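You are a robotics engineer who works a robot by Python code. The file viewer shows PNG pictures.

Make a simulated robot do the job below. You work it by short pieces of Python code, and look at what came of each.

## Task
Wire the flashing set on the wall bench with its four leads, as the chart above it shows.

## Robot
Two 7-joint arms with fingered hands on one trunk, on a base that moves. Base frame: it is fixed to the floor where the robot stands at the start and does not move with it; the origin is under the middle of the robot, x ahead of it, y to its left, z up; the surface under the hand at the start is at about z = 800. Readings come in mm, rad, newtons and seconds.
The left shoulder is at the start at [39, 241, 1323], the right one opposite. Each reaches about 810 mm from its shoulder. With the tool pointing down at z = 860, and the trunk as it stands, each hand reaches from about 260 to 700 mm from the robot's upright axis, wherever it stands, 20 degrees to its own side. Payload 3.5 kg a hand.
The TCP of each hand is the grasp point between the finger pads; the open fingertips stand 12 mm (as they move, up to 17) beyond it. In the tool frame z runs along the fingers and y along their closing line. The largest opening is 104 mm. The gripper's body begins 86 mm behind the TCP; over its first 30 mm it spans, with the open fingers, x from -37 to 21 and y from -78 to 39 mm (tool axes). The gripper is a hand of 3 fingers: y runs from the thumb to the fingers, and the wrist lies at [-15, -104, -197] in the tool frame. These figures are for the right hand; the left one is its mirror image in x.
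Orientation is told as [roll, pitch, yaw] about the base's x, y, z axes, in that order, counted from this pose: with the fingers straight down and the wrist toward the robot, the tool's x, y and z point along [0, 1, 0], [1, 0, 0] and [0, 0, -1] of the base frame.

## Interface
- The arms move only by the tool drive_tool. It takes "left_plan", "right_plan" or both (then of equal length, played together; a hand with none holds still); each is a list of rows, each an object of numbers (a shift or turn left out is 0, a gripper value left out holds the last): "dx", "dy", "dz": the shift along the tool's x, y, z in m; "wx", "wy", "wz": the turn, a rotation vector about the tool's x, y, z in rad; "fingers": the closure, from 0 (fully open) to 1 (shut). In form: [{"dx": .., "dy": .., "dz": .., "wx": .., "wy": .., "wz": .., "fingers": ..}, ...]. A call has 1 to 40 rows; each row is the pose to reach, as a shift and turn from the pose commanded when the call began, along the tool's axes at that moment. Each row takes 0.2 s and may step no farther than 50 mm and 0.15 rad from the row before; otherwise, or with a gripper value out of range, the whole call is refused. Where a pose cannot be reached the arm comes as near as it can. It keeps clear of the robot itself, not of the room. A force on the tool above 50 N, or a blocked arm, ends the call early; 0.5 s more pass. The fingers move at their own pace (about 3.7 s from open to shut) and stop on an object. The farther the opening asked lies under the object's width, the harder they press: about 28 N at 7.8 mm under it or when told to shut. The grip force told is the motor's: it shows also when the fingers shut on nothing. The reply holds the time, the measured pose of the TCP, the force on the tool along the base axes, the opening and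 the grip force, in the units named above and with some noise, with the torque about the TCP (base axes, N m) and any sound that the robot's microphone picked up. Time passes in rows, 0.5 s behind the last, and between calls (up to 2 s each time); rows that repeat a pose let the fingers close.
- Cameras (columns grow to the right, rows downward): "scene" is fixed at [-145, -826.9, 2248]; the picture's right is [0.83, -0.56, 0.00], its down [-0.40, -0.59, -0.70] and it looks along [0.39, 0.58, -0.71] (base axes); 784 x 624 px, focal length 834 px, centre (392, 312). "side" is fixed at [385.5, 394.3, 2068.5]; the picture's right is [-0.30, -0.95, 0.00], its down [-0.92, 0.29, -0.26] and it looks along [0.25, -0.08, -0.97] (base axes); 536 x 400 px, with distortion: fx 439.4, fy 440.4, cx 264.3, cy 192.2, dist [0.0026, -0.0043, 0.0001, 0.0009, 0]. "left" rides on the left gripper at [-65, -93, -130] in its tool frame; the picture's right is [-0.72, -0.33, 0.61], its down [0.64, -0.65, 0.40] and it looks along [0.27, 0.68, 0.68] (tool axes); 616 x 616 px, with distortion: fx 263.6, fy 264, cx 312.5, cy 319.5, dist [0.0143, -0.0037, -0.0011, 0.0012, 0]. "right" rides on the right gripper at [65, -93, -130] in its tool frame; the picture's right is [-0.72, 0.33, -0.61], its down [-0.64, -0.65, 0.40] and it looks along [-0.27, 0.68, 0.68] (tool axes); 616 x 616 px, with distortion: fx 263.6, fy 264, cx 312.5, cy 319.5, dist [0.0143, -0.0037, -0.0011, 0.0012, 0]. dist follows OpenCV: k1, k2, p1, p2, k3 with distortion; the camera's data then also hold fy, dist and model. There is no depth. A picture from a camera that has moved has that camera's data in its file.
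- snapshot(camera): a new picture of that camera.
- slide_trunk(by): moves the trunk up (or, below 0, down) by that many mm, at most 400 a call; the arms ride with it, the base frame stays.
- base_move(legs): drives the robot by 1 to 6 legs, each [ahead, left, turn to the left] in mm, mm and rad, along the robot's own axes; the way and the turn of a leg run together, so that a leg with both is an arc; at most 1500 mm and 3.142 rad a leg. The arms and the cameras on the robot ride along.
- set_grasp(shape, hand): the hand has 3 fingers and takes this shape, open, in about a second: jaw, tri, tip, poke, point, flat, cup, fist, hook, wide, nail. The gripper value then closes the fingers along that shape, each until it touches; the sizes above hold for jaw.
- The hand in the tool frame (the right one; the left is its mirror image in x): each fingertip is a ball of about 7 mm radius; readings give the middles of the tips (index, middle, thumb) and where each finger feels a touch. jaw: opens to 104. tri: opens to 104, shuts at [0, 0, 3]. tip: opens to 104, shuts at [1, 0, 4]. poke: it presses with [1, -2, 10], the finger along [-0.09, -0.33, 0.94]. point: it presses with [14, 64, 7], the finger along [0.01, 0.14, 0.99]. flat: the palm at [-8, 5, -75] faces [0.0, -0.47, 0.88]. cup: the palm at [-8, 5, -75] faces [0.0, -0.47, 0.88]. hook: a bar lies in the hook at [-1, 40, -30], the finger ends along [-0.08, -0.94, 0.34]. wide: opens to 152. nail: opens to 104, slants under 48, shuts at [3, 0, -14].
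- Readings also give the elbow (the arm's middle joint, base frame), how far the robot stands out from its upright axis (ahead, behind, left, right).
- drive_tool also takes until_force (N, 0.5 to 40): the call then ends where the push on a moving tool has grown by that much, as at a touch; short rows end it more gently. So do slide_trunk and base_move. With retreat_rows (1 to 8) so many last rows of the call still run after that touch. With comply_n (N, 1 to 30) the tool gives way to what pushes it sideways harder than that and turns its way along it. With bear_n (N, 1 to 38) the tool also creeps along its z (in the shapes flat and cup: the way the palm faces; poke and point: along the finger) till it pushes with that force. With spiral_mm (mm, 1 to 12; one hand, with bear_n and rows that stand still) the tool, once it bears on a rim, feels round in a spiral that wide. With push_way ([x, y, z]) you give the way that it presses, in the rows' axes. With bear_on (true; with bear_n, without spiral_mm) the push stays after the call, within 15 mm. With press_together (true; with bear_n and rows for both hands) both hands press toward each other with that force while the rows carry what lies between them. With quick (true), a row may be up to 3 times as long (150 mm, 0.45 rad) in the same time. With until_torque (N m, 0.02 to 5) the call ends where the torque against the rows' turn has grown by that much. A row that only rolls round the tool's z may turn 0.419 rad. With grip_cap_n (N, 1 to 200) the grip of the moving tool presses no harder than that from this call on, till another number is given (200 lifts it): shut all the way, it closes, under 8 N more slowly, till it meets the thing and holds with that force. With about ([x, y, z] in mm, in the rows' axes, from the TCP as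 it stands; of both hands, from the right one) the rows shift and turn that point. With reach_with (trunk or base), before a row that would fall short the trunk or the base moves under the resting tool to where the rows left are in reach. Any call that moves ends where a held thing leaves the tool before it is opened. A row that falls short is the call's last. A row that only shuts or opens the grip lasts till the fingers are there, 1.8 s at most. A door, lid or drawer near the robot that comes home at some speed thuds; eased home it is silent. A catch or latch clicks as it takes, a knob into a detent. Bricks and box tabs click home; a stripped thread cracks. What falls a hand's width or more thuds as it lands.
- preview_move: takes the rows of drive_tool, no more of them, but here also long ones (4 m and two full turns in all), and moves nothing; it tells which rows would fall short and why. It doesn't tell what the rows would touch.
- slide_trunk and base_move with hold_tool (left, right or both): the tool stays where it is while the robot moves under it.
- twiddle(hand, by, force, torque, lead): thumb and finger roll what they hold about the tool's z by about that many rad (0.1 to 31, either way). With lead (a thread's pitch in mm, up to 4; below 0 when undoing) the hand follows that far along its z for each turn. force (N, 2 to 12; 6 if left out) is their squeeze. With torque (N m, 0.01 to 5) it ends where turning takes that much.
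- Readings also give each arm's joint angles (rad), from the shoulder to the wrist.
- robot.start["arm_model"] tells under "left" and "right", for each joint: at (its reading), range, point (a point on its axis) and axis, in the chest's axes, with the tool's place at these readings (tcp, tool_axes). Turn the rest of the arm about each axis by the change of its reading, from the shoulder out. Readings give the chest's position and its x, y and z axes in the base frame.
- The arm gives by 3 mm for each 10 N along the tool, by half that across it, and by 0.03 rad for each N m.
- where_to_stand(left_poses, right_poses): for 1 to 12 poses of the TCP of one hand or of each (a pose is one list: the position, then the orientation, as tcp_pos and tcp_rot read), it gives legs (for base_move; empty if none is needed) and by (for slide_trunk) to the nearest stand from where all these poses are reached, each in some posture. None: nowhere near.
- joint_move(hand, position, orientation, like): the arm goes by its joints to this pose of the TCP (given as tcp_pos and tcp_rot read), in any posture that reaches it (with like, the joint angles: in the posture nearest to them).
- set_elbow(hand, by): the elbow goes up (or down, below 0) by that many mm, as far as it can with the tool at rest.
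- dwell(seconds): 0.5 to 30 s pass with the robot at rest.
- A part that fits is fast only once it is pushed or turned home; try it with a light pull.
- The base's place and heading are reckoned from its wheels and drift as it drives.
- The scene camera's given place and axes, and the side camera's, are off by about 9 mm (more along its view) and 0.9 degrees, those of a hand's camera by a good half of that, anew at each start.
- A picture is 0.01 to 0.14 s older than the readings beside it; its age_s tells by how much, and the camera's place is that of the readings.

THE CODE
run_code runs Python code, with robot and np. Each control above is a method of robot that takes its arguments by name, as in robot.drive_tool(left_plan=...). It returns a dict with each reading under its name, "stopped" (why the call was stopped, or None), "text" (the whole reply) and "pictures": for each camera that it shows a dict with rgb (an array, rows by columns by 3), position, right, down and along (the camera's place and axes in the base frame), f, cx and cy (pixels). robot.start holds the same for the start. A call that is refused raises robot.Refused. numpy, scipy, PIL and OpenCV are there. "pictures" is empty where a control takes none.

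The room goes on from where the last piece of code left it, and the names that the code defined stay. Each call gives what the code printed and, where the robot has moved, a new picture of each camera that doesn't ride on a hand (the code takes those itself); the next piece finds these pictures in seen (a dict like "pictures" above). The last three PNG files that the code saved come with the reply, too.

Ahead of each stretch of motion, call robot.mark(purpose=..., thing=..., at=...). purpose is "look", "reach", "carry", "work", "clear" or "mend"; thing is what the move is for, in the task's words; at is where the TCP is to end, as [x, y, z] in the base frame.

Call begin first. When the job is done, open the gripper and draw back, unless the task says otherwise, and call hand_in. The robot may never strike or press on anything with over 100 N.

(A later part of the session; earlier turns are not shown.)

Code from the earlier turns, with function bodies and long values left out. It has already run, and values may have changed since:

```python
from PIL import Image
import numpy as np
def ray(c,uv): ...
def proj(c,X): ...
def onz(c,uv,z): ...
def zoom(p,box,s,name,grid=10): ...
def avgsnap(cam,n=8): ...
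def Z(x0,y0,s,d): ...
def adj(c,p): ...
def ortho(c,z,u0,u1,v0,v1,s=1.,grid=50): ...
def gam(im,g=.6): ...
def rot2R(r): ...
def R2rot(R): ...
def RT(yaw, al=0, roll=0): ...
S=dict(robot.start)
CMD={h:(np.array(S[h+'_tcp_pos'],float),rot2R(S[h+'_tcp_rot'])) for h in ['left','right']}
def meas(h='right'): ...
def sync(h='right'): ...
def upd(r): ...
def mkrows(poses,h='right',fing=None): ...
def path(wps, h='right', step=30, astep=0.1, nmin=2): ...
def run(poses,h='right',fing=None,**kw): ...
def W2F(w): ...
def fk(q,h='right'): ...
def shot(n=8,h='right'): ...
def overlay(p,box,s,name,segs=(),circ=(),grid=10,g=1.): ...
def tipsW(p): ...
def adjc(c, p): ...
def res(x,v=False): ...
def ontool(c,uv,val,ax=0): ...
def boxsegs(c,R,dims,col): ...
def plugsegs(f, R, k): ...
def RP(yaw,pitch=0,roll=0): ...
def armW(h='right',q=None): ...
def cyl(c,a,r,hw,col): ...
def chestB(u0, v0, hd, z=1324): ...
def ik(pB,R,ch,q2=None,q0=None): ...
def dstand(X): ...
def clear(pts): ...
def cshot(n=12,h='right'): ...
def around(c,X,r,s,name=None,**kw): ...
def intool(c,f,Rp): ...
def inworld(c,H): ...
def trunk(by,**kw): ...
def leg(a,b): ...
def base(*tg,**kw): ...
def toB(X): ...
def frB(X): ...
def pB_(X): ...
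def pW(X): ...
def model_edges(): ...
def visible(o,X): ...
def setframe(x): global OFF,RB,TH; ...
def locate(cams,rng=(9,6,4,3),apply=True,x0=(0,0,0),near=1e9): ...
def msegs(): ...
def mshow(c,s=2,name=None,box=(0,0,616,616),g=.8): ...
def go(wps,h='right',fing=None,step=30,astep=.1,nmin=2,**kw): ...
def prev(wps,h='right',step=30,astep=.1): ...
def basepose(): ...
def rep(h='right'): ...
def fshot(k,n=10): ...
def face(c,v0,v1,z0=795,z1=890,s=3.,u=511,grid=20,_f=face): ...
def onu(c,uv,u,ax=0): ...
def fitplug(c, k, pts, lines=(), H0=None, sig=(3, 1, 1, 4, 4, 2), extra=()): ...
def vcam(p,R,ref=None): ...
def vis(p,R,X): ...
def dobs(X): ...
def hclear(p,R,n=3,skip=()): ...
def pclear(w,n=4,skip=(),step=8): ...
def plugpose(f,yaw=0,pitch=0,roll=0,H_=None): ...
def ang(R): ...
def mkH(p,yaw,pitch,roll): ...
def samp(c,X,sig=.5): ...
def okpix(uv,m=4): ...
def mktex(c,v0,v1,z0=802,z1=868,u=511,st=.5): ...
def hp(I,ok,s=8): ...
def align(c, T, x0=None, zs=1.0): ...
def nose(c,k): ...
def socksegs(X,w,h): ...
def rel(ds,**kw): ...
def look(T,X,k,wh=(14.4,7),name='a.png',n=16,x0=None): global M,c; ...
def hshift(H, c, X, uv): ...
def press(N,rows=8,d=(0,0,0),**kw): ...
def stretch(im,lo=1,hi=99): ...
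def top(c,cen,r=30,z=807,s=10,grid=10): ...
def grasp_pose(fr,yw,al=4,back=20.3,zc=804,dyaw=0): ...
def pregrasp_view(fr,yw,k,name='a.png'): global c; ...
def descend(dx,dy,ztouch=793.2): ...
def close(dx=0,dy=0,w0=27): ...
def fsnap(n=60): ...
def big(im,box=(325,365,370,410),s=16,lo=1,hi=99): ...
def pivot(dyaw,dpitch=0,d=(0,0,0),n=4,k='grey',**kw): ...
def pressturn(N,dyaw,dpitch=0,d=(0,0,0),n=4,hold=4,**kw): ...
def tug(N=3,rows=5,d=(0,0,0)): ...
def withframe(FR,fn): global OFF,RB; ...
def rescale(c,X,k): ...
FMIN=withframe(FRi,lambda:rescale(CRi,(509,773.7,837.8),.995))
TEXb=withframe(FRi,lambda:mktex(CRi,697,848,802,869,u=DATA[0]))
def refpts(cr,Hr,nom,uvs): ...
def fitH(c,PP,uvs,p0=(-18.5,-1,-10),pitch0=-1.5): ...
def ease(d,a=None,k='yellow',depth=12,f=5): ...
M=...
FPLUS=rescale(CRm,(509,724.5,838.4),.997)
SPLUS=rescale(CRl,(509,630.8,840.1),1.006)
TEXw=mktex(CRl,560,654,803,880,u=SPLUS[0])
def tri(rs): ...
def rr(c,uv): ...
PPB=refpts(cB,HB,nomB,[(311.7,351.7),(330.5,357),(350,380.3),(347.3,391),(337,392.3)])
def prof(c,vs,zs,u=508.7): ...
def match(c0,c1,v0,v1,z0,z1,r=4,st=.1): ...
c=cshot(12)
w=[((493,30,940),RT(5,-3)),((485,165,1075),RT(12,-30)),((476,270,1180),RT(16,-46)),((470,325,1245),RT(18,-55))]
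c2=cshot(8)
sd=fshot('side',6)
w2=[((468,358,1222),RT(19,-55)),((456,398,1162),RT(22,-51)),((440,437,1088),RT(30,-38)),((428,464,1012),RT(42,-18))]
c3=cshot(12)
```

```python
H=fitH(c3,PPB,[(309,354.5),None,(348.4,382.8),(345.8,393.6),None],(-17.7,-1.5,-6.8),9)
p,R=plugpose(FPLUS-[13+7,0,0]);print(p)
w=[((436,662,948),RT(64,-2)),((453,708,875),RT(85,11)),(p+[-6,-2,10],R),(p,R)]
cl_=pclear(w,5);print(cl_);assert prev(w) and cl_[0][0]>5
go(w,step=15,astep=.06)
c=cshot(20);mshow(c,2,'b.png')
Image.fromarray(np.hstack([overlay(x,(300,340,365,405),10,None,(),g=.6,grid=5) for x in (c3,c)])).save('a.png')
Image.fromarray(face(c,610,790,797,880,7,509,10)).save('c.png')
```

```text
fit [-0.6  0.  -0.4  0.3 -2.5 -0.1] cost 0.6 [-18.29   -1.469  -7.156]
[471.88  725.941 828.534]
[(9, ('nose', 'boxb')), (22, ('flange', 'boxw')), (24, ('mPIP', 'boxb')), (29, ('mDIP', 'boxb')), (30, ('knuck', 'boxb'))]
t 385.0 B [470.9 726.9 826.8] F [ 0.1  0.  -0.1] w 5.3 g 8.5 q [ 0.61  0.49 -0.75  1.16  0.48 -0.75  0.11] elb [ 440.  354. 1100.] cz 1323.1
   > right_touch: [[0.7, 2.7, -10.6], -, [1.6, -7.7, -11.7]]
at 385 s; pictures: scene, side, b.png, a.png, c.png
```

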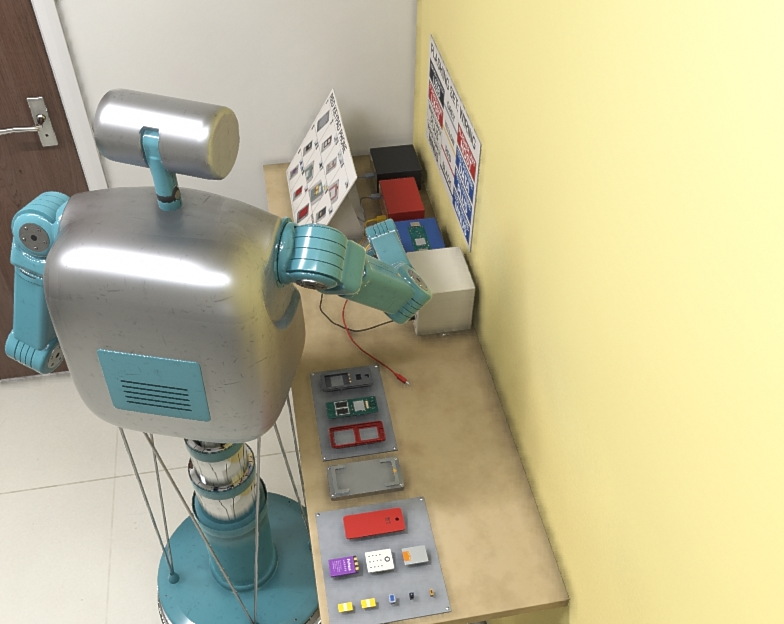

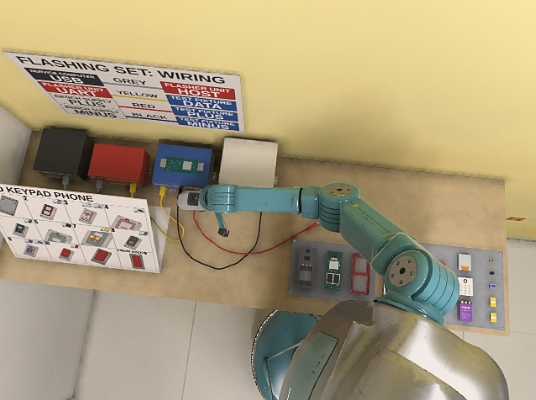

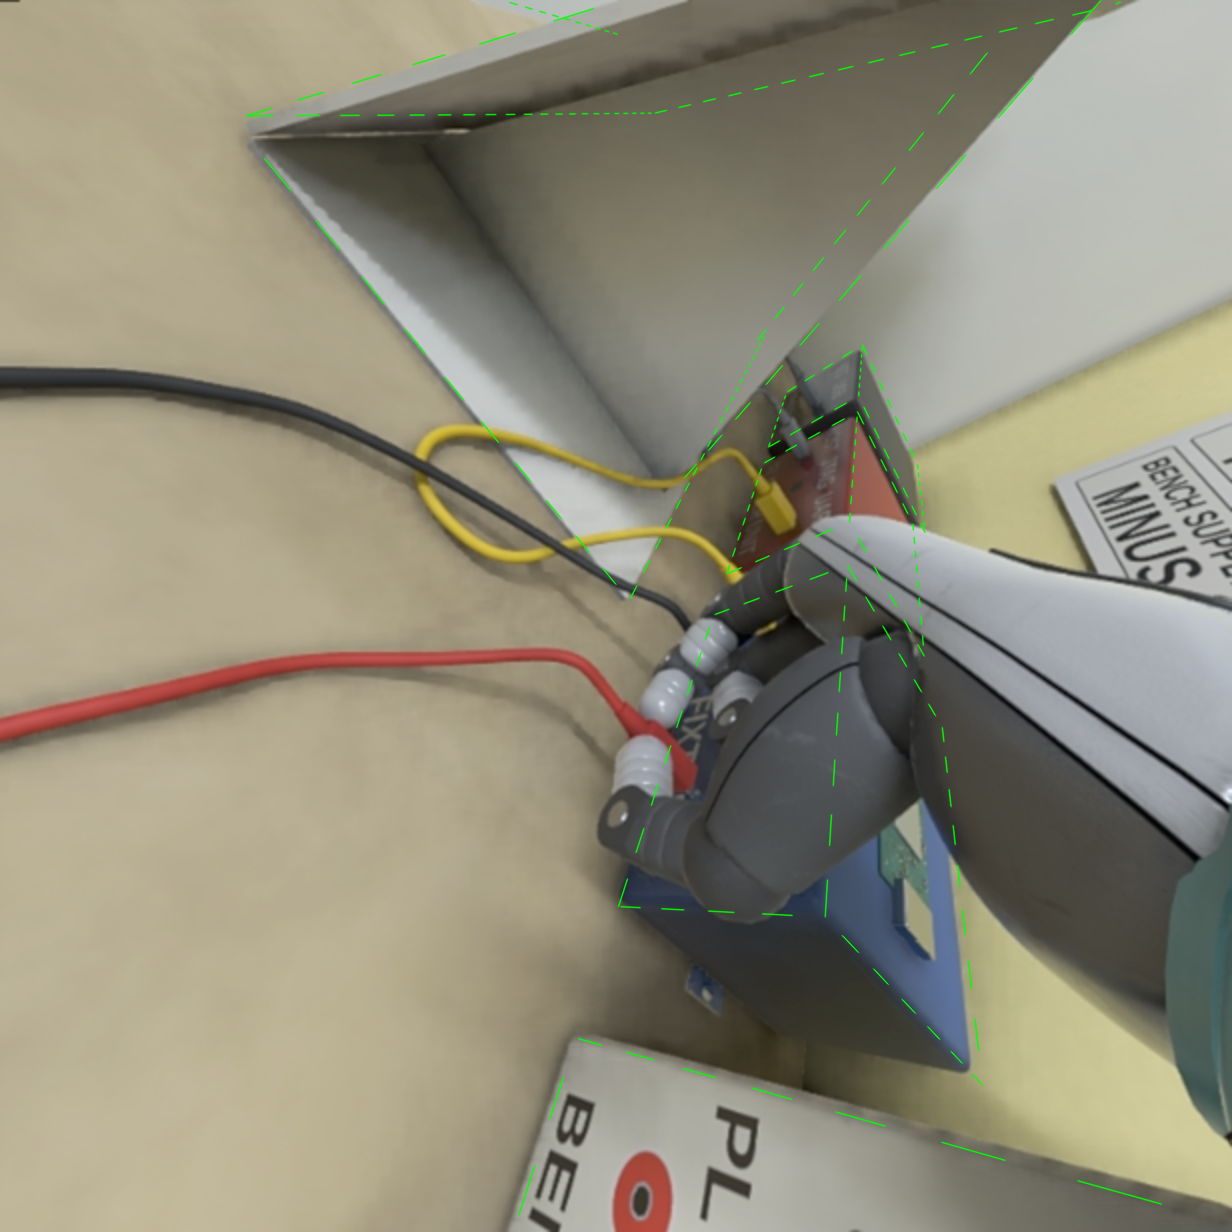

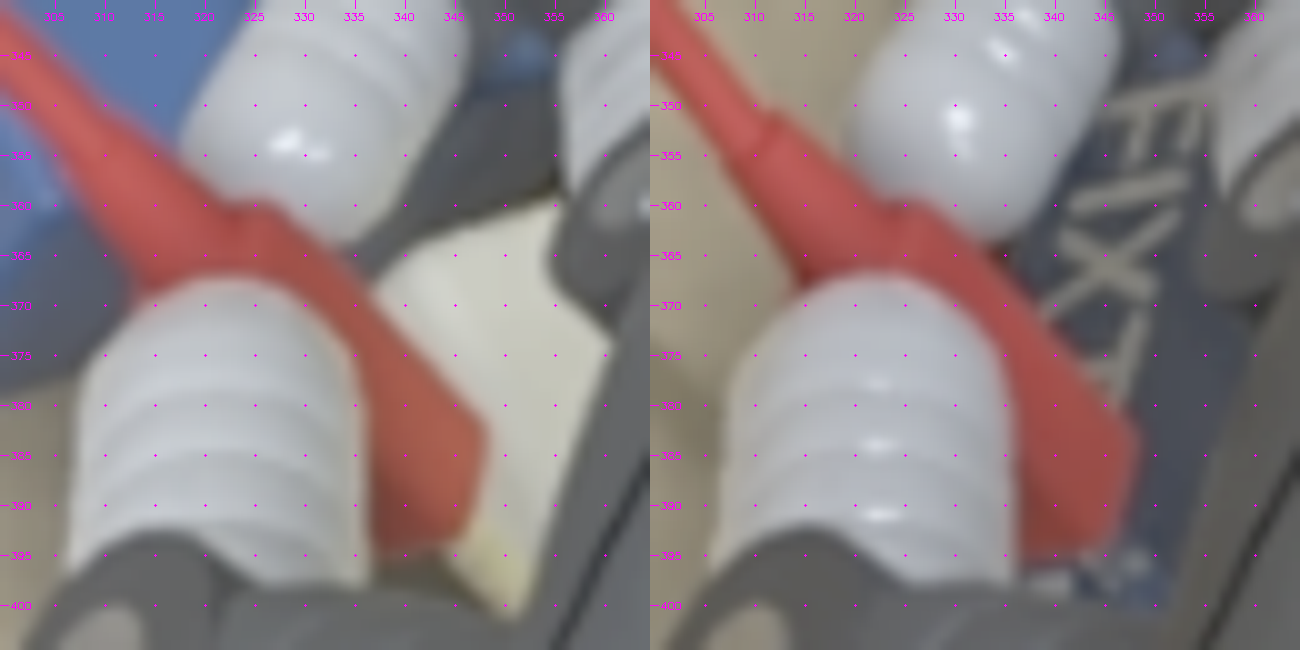

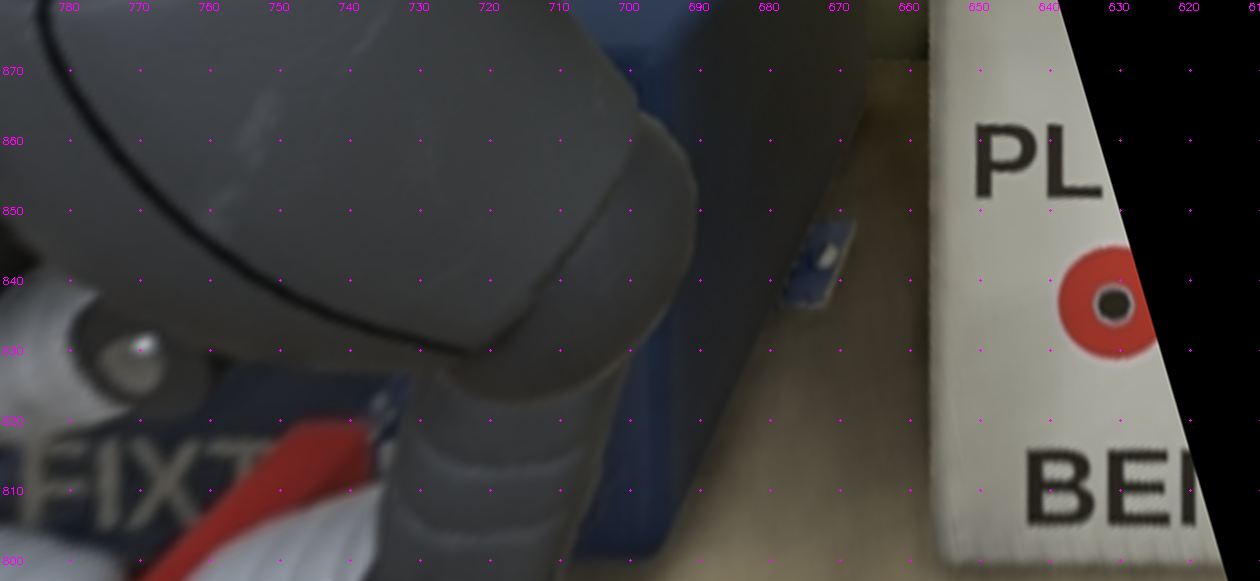

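```python
H=fitH(c,PPB,[(310.2,353.2),None,(348.6,383.5),(346,394.7),(335.5,396.5)],(-18.3,-1.6,-7.1),7)
d=look(TEXw,np.array([SPLUS[0],725.4,SPLUS[2]]),'banana',(5.5,5.5))
T=TEXb;X=T['X'].reshape(*T['ok'].shape,3);print(X[0,0],X[-1,-1])
from scipy.interpolate import RegularGridInterpolator as RGI
F=RGI((X[::-1,0,2],X[0,::-1,1]),T['I'].mean(2)[::-1,::-1],bounds_error=False,fill_value=None)
uu=M(np.array([SPLUS[0],725.4,SPLUS[2]]))[0]
vs=np.arange(763,784,.2);zs=np.arange(808,818,.2);A=prof(c,vs,zs,uu);best=[]
for dv in np.arange(-4,4,.1):
    for dz in np.arange(-3,3,.1):
        V,Z=np.meshgrid(vs-dv,zs-dz);best.append((np.corrcoef(A.ravel(),F((Z,V)).ravel())[0,1],dv,dz))
b=max(best);print(np.round(b,2),'socket by letters',uu,FMIN[1]-49.95+b[1],FMIN[2]+b[2])
```

```text
fit [-0.5 -0.4 -0.  -2.7 -0.8 -0.8] cost 1.9 [-18.777  -1.982  -7.108]
align [-1.86 -0.01 -1.67 -0.01 -0.07  0.09] ncc 0.969 area 2010.25
socket [508.  725.4 837.4] nose [500.2 723.1 835.9] [-3.4 -0.2 -0.9] diff [7.89 2.29 1.48] arm (146, 400)
[508.448 848.    869.   ] [508.448 697.5   802.5  ]
[ 0.92  0.3  -0.7 ] socket by letters 508.0484543945124 724.0064124321639 837.9304981098164
at 385 s; pictures: a.png
```

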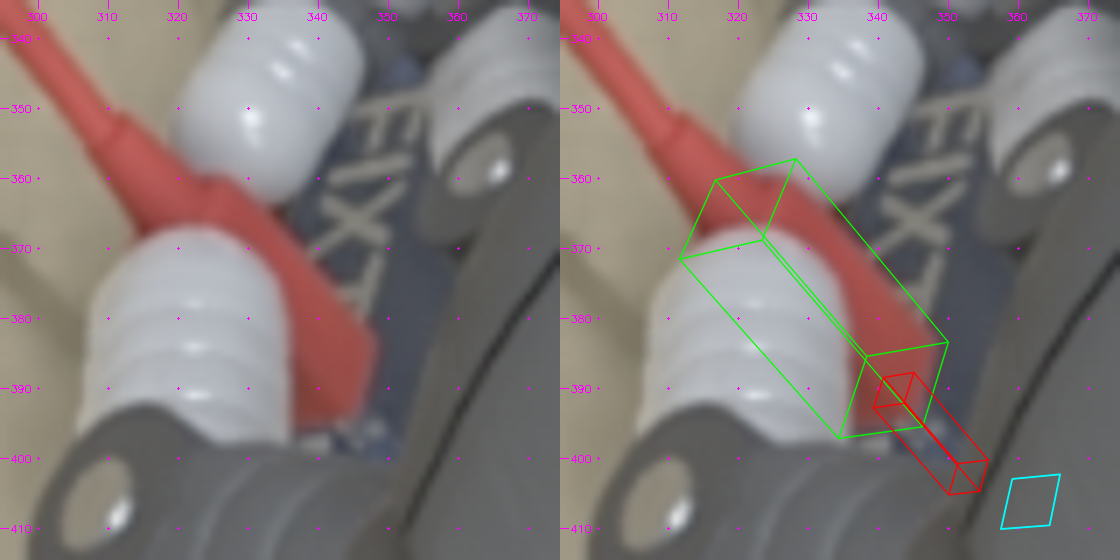

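```python
robot.mark(purpose='work',thing='red lead, plug into the fixture PLUS',at=pW(np.array([492,726,829.])).round().tolist())
nn,a=nose(c,'banana');SK=np.array([508.1,724.5,837.7]);d=SK-nn
p0=pB_(meas()[0]);d0=d.copy()
ease(d,a*.8,k='banana',depth=14,f=4)
print('in',(pB_(meas()[0])-p0-d0).round(1))
d=look(TEXw,np.array([SPLUS[0],724.5,SPLUS[2]+.3]),'banana',(16,16))
im=fsnap(40);Image.fromarray(big(im,(328,372,360,405),20,1,99)).save('b.png')
```

```text
t 388.6 B [484.3 726.5 830.4] F [ 0.3 -0.3  0.7] w 4.7 g 19.7 q [ 0.64  0.52 -0.77  1.13  0.58 -0.71  0.  ] elb [ 446.  353. 1105.] cz 1323.1
   > right_touch: [[2.4, 3.6, -9.7], -, [1.3, -7.3, -10.3]]
   > stopped in row 15 (right hand): the force on the tool changed by as much as was asked; the commanded pose now lies on the row's line, as far along as the tool got
in [ 5.5 -1.8  1.8]
align [-1.56  0.38 -0.46  0.07 -0.03  0.04] ncc 0.972 area 2256.25
socket [508.4 724.9 839.1] nose [513.9 724.7 840.2] [-0.8 -0.3 -0.7] diff [-5.46  0.15 -1.17] arm (151, 401)
at 389 s; pictures: scene, side, a.png, b.png
```

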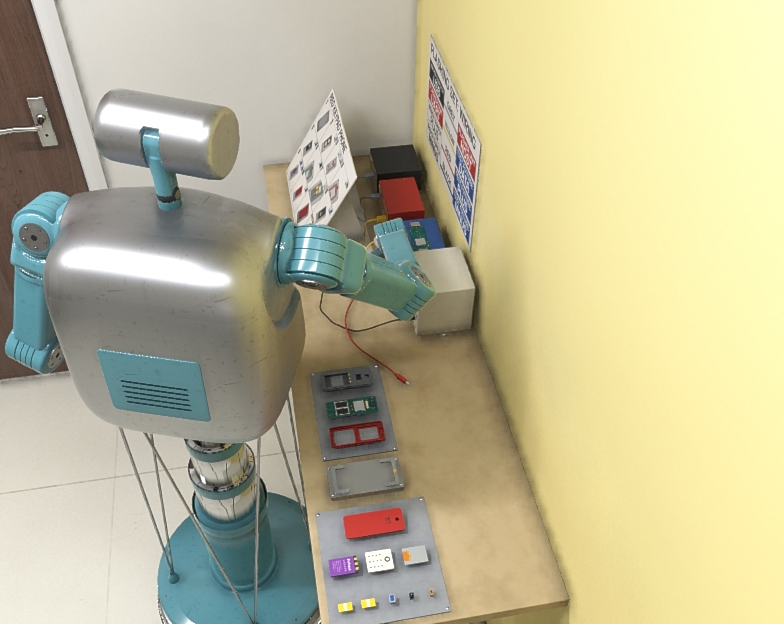

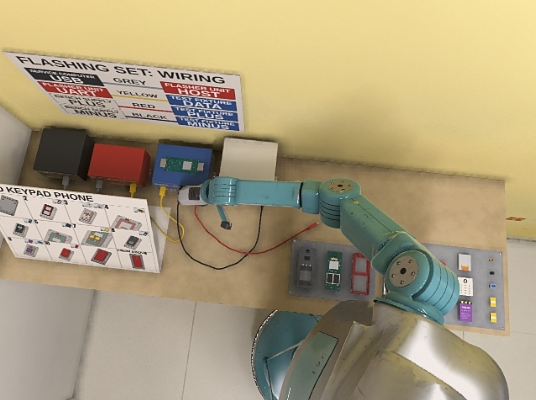

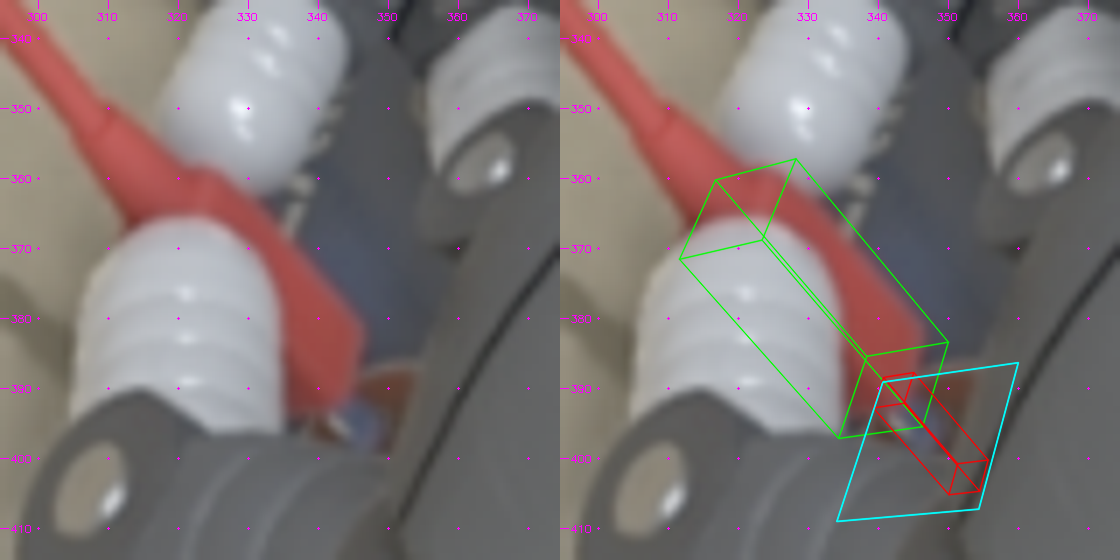

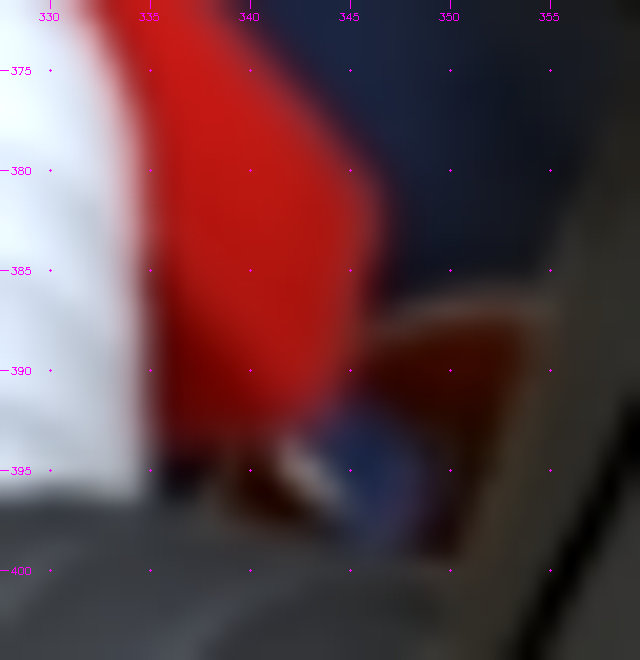

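```python
press(14,rows=11,d=(0,-1.2,0),grip_cap_n=26)
d=look(TEXw,np.array([SPLUS[0],724.5,SPLUS[2]+.3]),'banana',(16,16),name=None)
im=fsnap(30);Image.fromarray(big(im,(305,345,362,405),14,1,70)).save('b.png');print(toB(S['right_ft_torque']))
```

```text
t 391.0 B [496.1 727.6 830.9] F [-12.9   1.4  -0.7] w 5.3 g 26.0 q [ 0.66  0.53 -0.77  1.09  0.65 -0.68 -0.06] elb [ 449.  355. 1107.] cz 1321.6
   > meanF B [-9.6  1.5 -0.6]
   > right_touch: [[0.4, 3.3, -9.1], -, [2.3, -7.2, -9.7]]
   > heard: snap
align [-1.62  0.75 -0.43  0.07 -0.01 -0.01] ncc 0.976 area 2375.75
socket [508.5 725.3 839.1] nose [524.1 726.2 840.1] [-0.2  0.  -0.6] diff [-15.65  -0.94  -1.01] arm (155, 399)
[-0.    -0.098  0.   ]
at 391 s; pictures: scene, side, b.png
```

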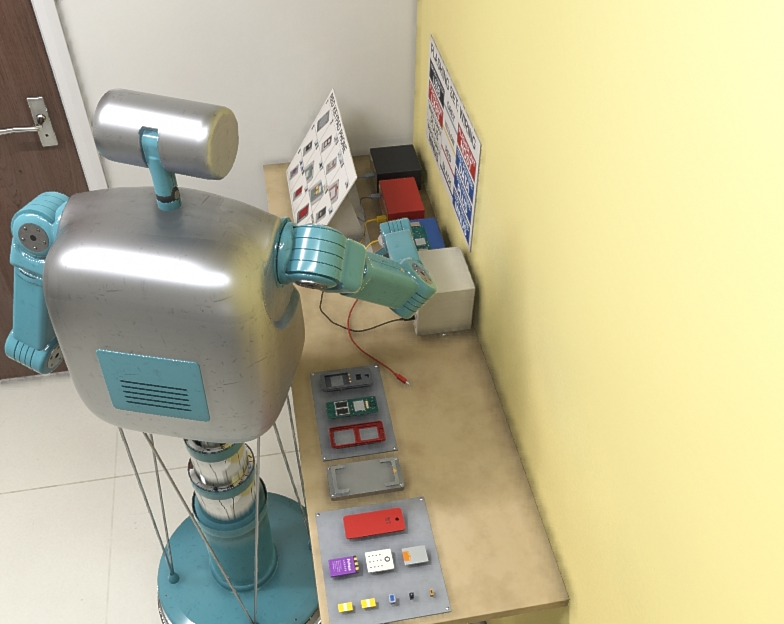

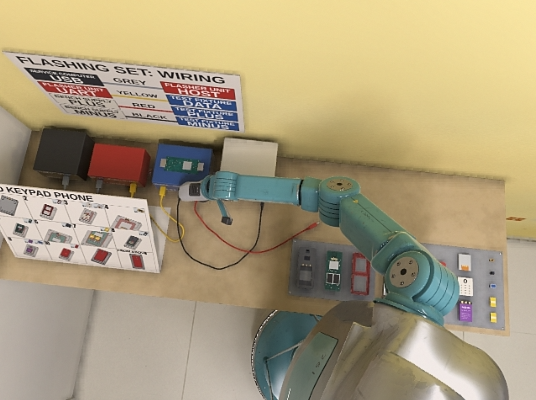

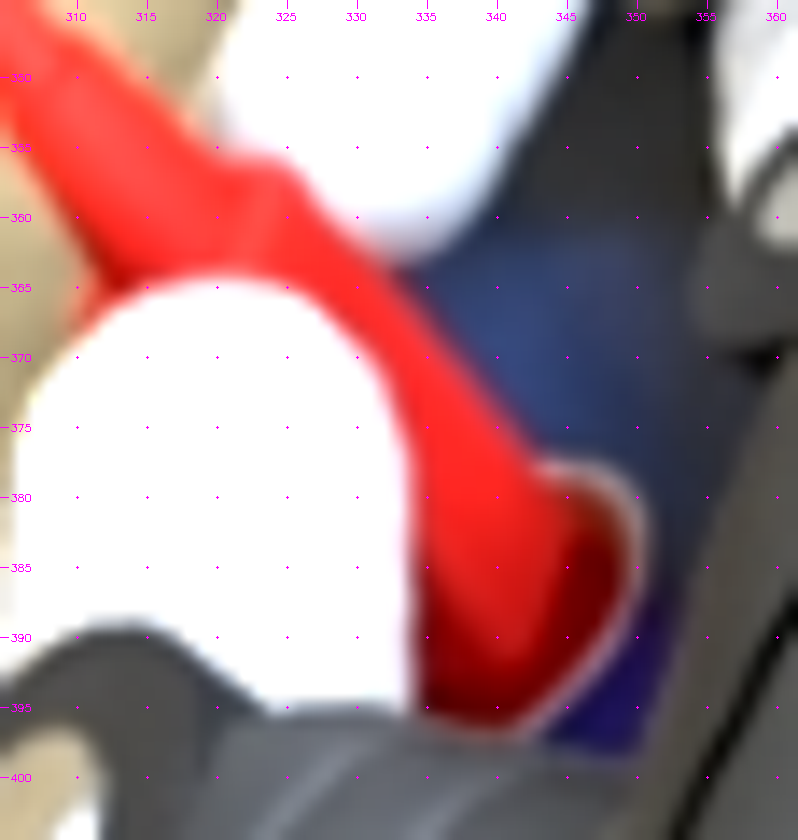

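```python
tug(rows=6)
im2=fsnap(20);Image.fromarray(np.hstack([big(x,(305,345,362,405),10,1,90) for x in (im,im2)])).save('b.png')
sd=fshot('side',12);sc=fshot('scene',12)
Image.fromarray(np.hstack([top(x,(445,375),55,805,6) for x in (sd,sc)])).save('a.png')
```

```text
t 392.5 B [493.2 725.9 829.5] F [ 3.2  1.1 -0.8] w 4.4 g 25.6 q [ 0.65  0.52 -0.77  1.11  0.62 -0.7  -0.03] elb [ 449.  351. 1109.] cz 1323.0
   > meanF B [ 2.1  3.  -1. ]
   > right_touch: [[0.3, 3.5, -8.6], -, [0.1, -7.3, -9.2]]
at 393 s; pictures: scene, side, b.png, a.png
```

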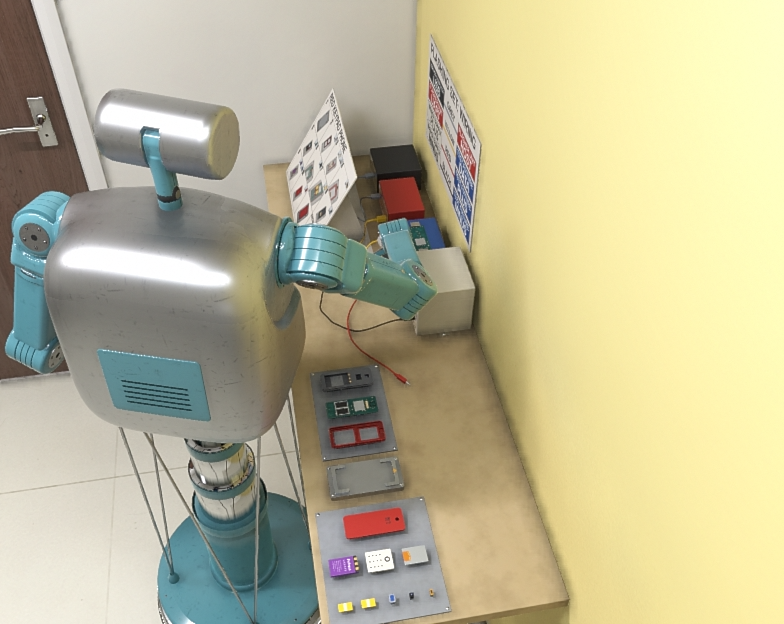

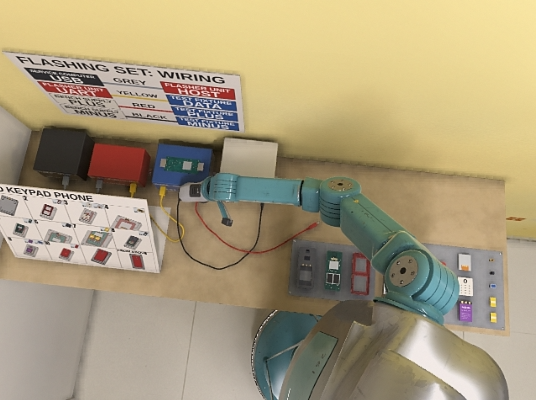

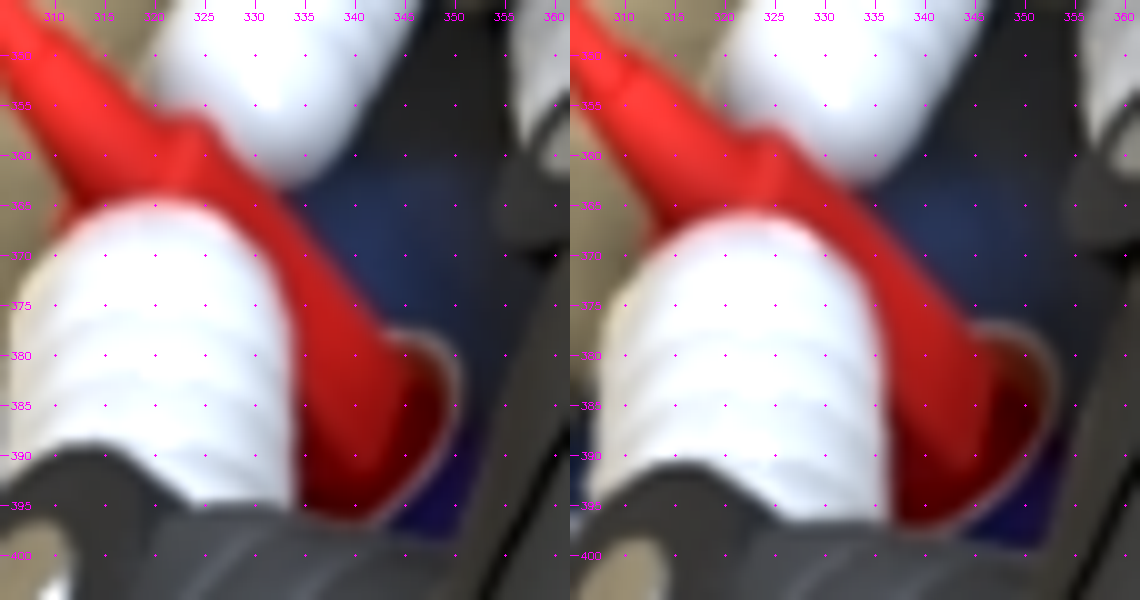

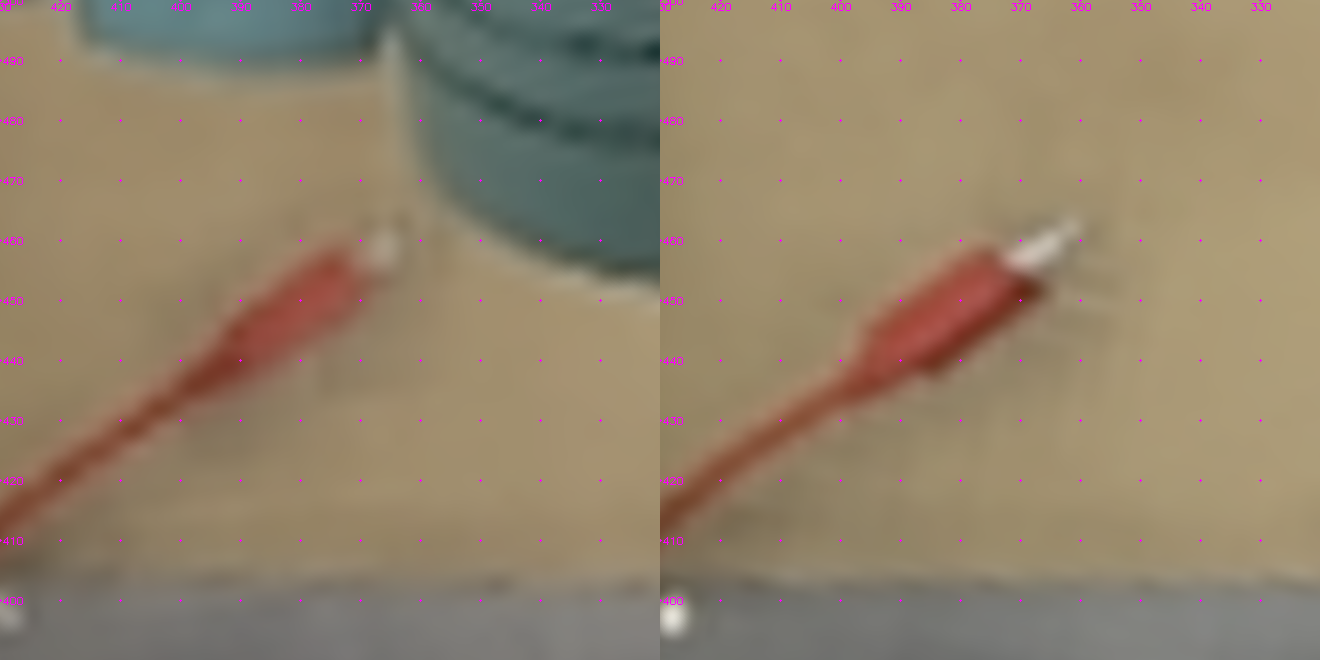

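```python
robot.mark(purpose='clear',thing='red lead, plug in the fixture PLUS',at=pW(np.array([478,722,866.])).round().tolist())
run([CMD['right']],fing=W2F(21));sync()
fr=np.array([454,372.3]);yw=-54.8
t,Rg=grasp_pose(fr,yw,14,back=21.5)
p=pB_(CMD['right'][0]);R=CMD['right'][1]
w=[(p+[-4,0,14],R),(p+[-14,-4,36],R)]
wb=[((458,660,878),RT(85,13)),((438,520,878),RT(62,14)),((441,430,852),RT(43,14)),(t+[1,0,32],Rg),(t+[1,0,14],Rg)]
cl_=pclear(w+wb,6,skip=('nose',));print(t,cl_);assert prev(w+wb) and cl_[0][0]>=4
go(w,step=12)
robot.mark(purpose='reach',thing='red lead, second plug',at=pW(t).round().tolist())
go(wb,step=24)
pregrasp_view(fr,yw,'banana');mshow(c,2,'b.png')
Image.fromarray(top(c,(447,382),30,805,12)).save('c.png')
```

```text
t 394.0 B [491.6 726.1 830.8] F [ 0.2 -0.5 -0.8] w 20.6 g 0.1 q [ 0.64  0.52 -0.77  1.11  0.61 -0.7  -0.03] elb [ 449.  351. 1109.] cz 1323.0
   > meanF B [0.9 0.5 0.1]
[445.064 385.488 794.053] [(6, ('mPIP', 'boxb')), (10, ('mDIP', 'boxb')), (11, ('flange', 'boxw')), (15, ('tIP', 'boxb')), (17, ('iDIP', 'table')), (18, ('iDIP', 'boxb'))]
t 395.7 B [475.8 720.8 867.7] F [ 1.2  0.1 -0.6] w 20.4 g 0.0 q [ 0.62  0.58 -0.74  1.32  0.56 -0.84  0.07] elb [ 460.  341. 1110.] cz 1323.0
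t 399.5 B [445.6 384.5 808.4] F [-0.5 -0.6 -0.3] w 20.4 g 0.1 q [-0.42  0.72 -0.44  2.08 -0.34 -1.37  1.35] elb [ 411.   99. 1102.] cz 1321.3
tcp [445.4 385.1 807.3] plug in tool [-14.392  -0.376   6.138]
at 400 s; pictures: scene, side, a.png, b.png, c.png
```

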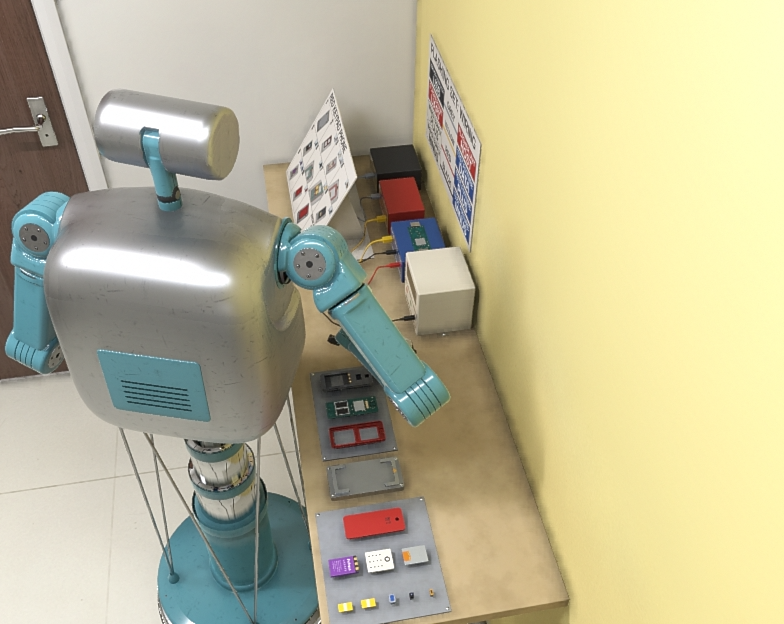

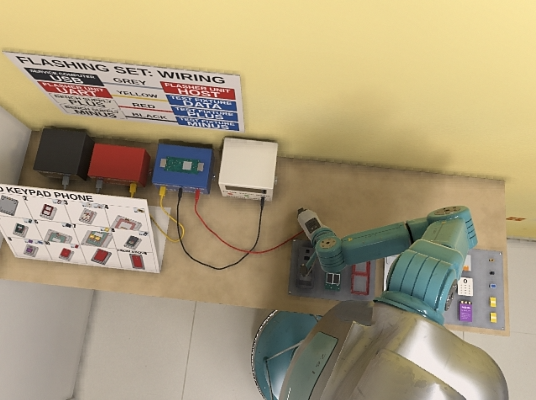

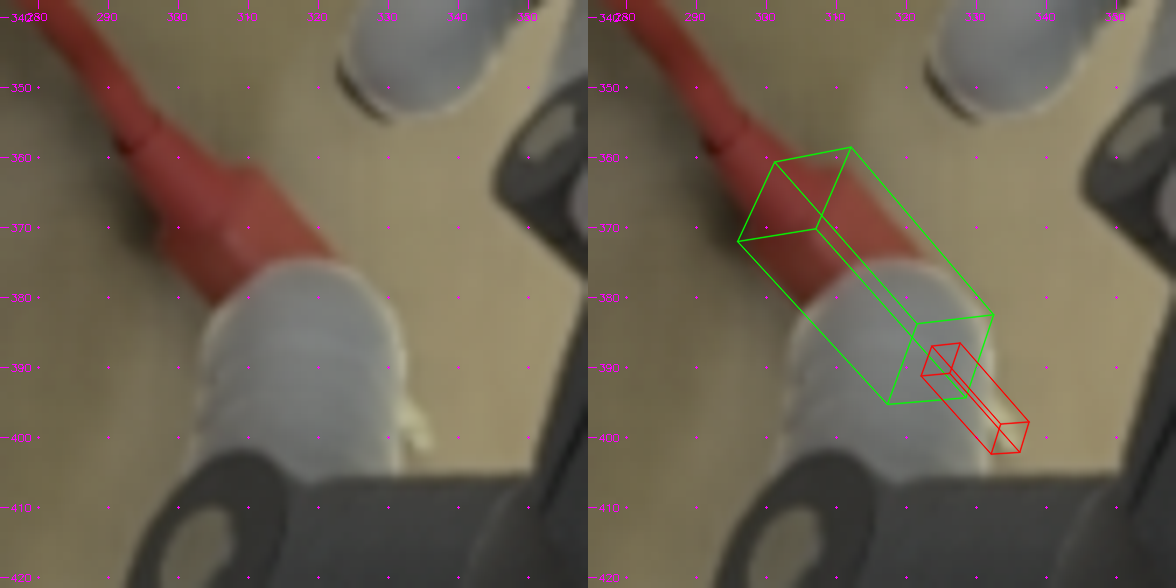

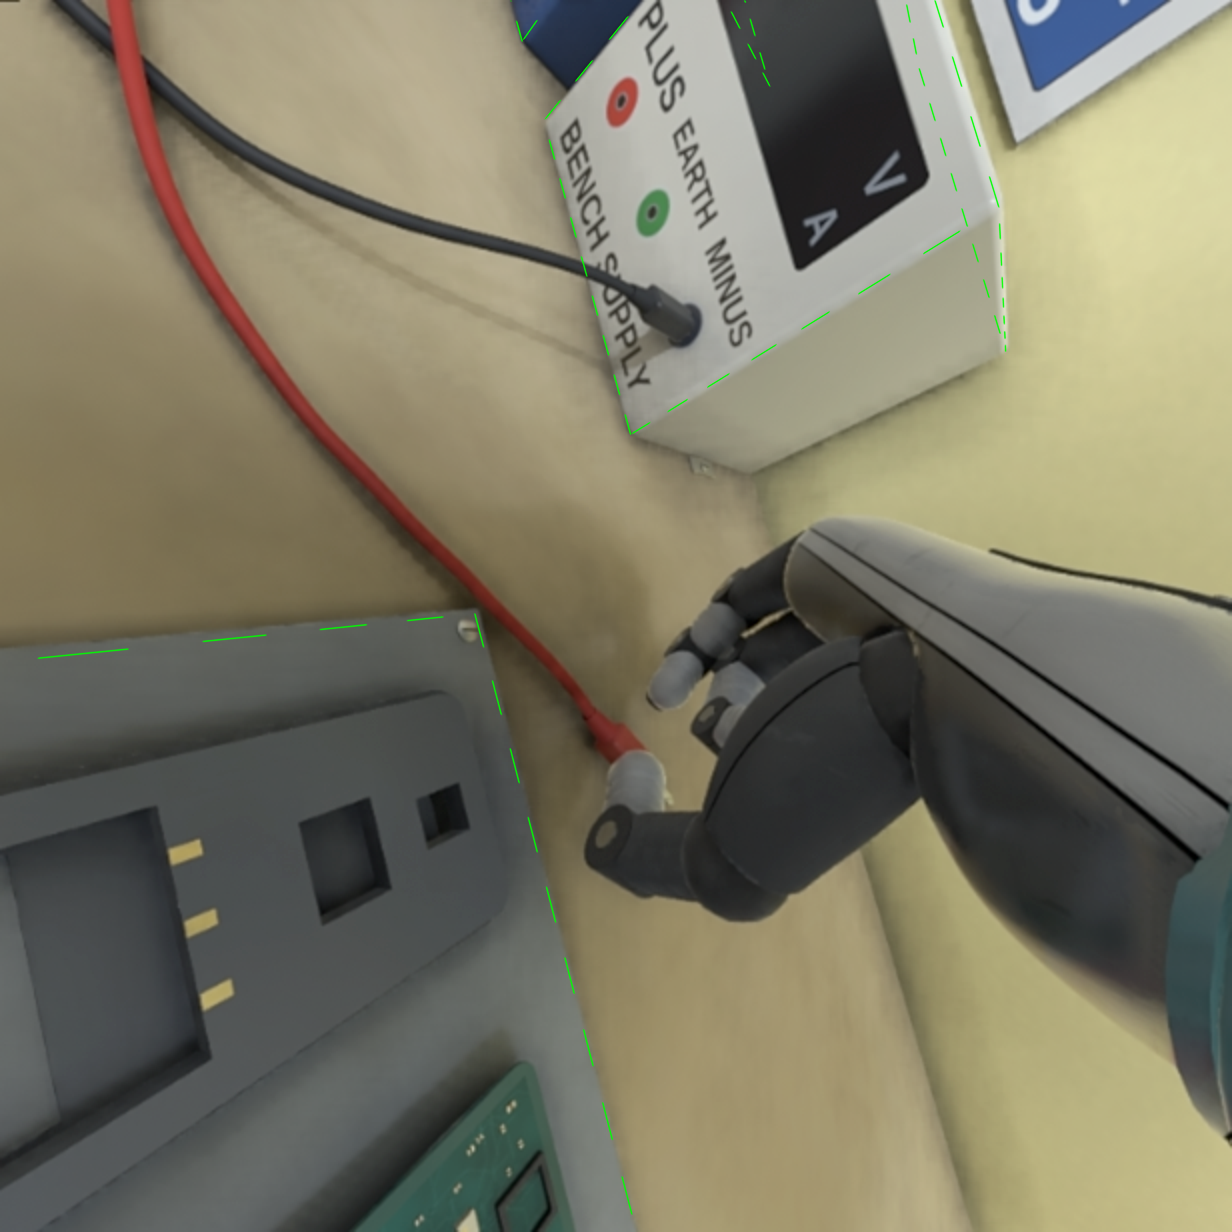

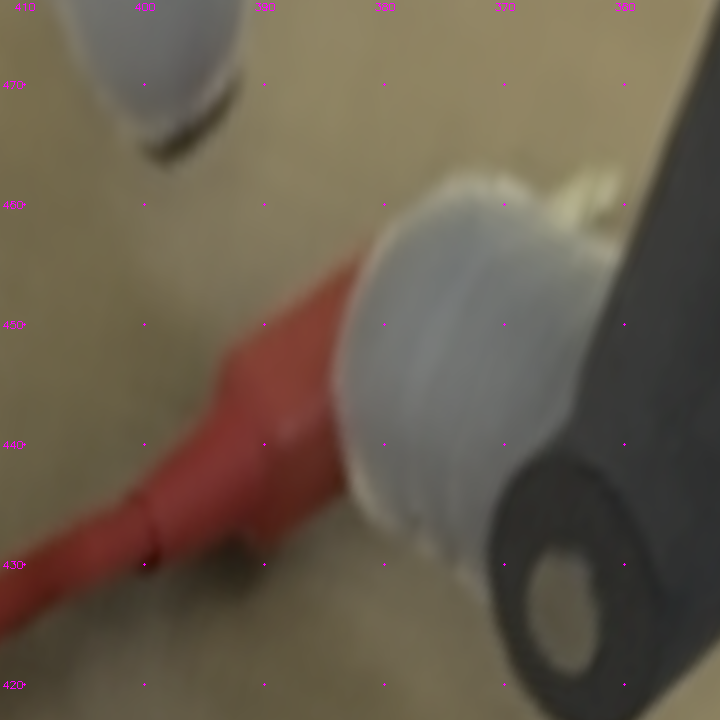

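```python
fr=np.array([454.5,371.3]);yw=-53
descend(0.5,0,794.7)
pregrasp_view(fr,yw,'banana');cR2=c
```

```text
t 401.7 B [444.5 386.2 795.3] F [-0.4  0.   2.2] w 20.8 g 0.0 q [-0.41  0.7  -0.45  2.03 -0.36 -1.34  1.36] elb [ 411.  101. 1095.] cz 1321.3
   > right_touch: [[5.9, 13.7, -6.2], -, -]
   > stopped in row 8 (right hand): the force on the tool changed by as much as was asked; the commanded pose now lies on the row's line, as far along as the tool got
tcp [444.1 387.  794.5] plug in tool [-20.72   -0.602  -5.524]
at 402 s; pictures: scene, side, a.png
```

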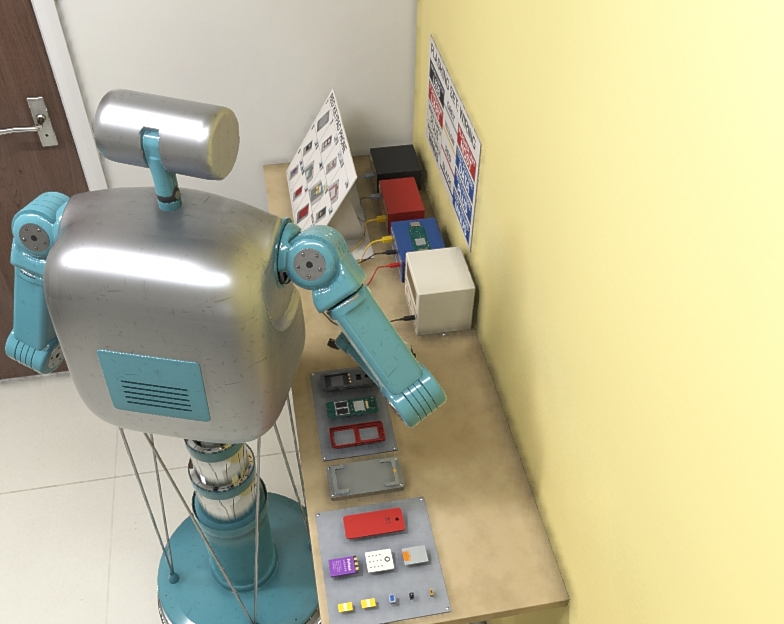

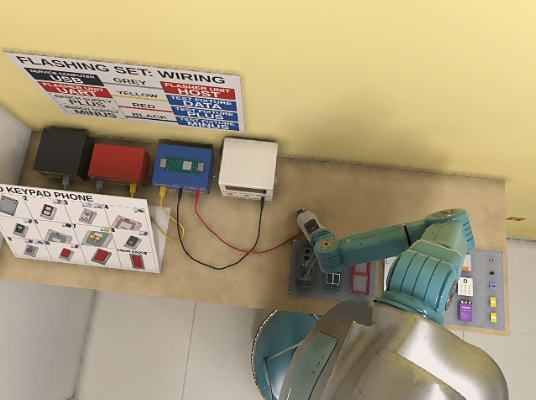

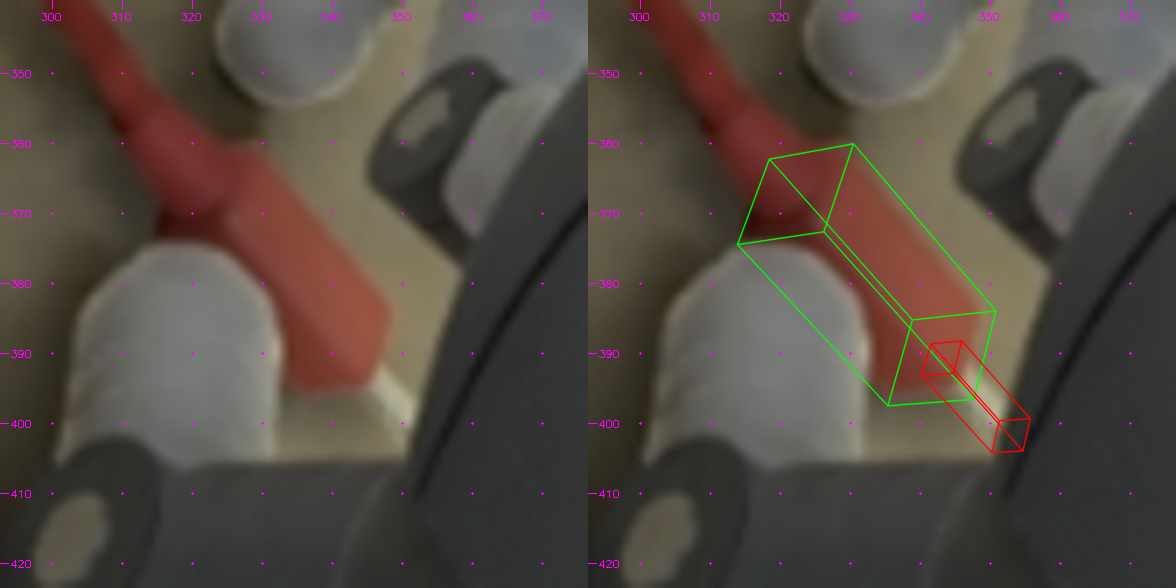

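```python
close(-0.7,0)
robot.mark(purpose='carry',thing='red lead, second plug, to the supply PLUS',at=pW(np.array([488,632,830.])).round().tolist())
pB=pB_(CMD['right'][0]); go([(pB+[0,0,12],Rg),(pB+[-2,12,40],RT(38,14))],step=8,astep=.08,grip_cap_n=20); sync()
c=cshot(16);CG=c
Image.fromarray(np.hstack([overlay(x,(300,340,365,405),10,None,(),g=.6,grid=5) for x in (cR2,c)])).save('a.png')
```

```text
t 403.9 B [446.4 384.9 793.8] F [-0.5 -1.   2.5] w 7.4 g 5.0 q [-0.41  0.7  -0.45  2.02 -0.36 -1.34  1.36] elb [ 404.   97. 1096.] cz 1321.3
   > meanF B [0.7 0.4 2.7]
   > right_touch: [[4.5, 8.2, -9.8], -, [1.6, -6.9, -13.8]]
t 405.8 B [445.1 396.1 832.5] F [ 0.6 -0.3 -0.3] w 5.8 g 9.0 q [-0.41  0.74 -0.42  2.16 -0.32 -1.43  1.28] elb [ 420.  101. 1104.] cz 1321.3
   > right_touch: [[0.7, 3.5, -11.1], -, [0.9, -6.8, -11.6]]
at 406 s; pictures: scene, side, a.png
```

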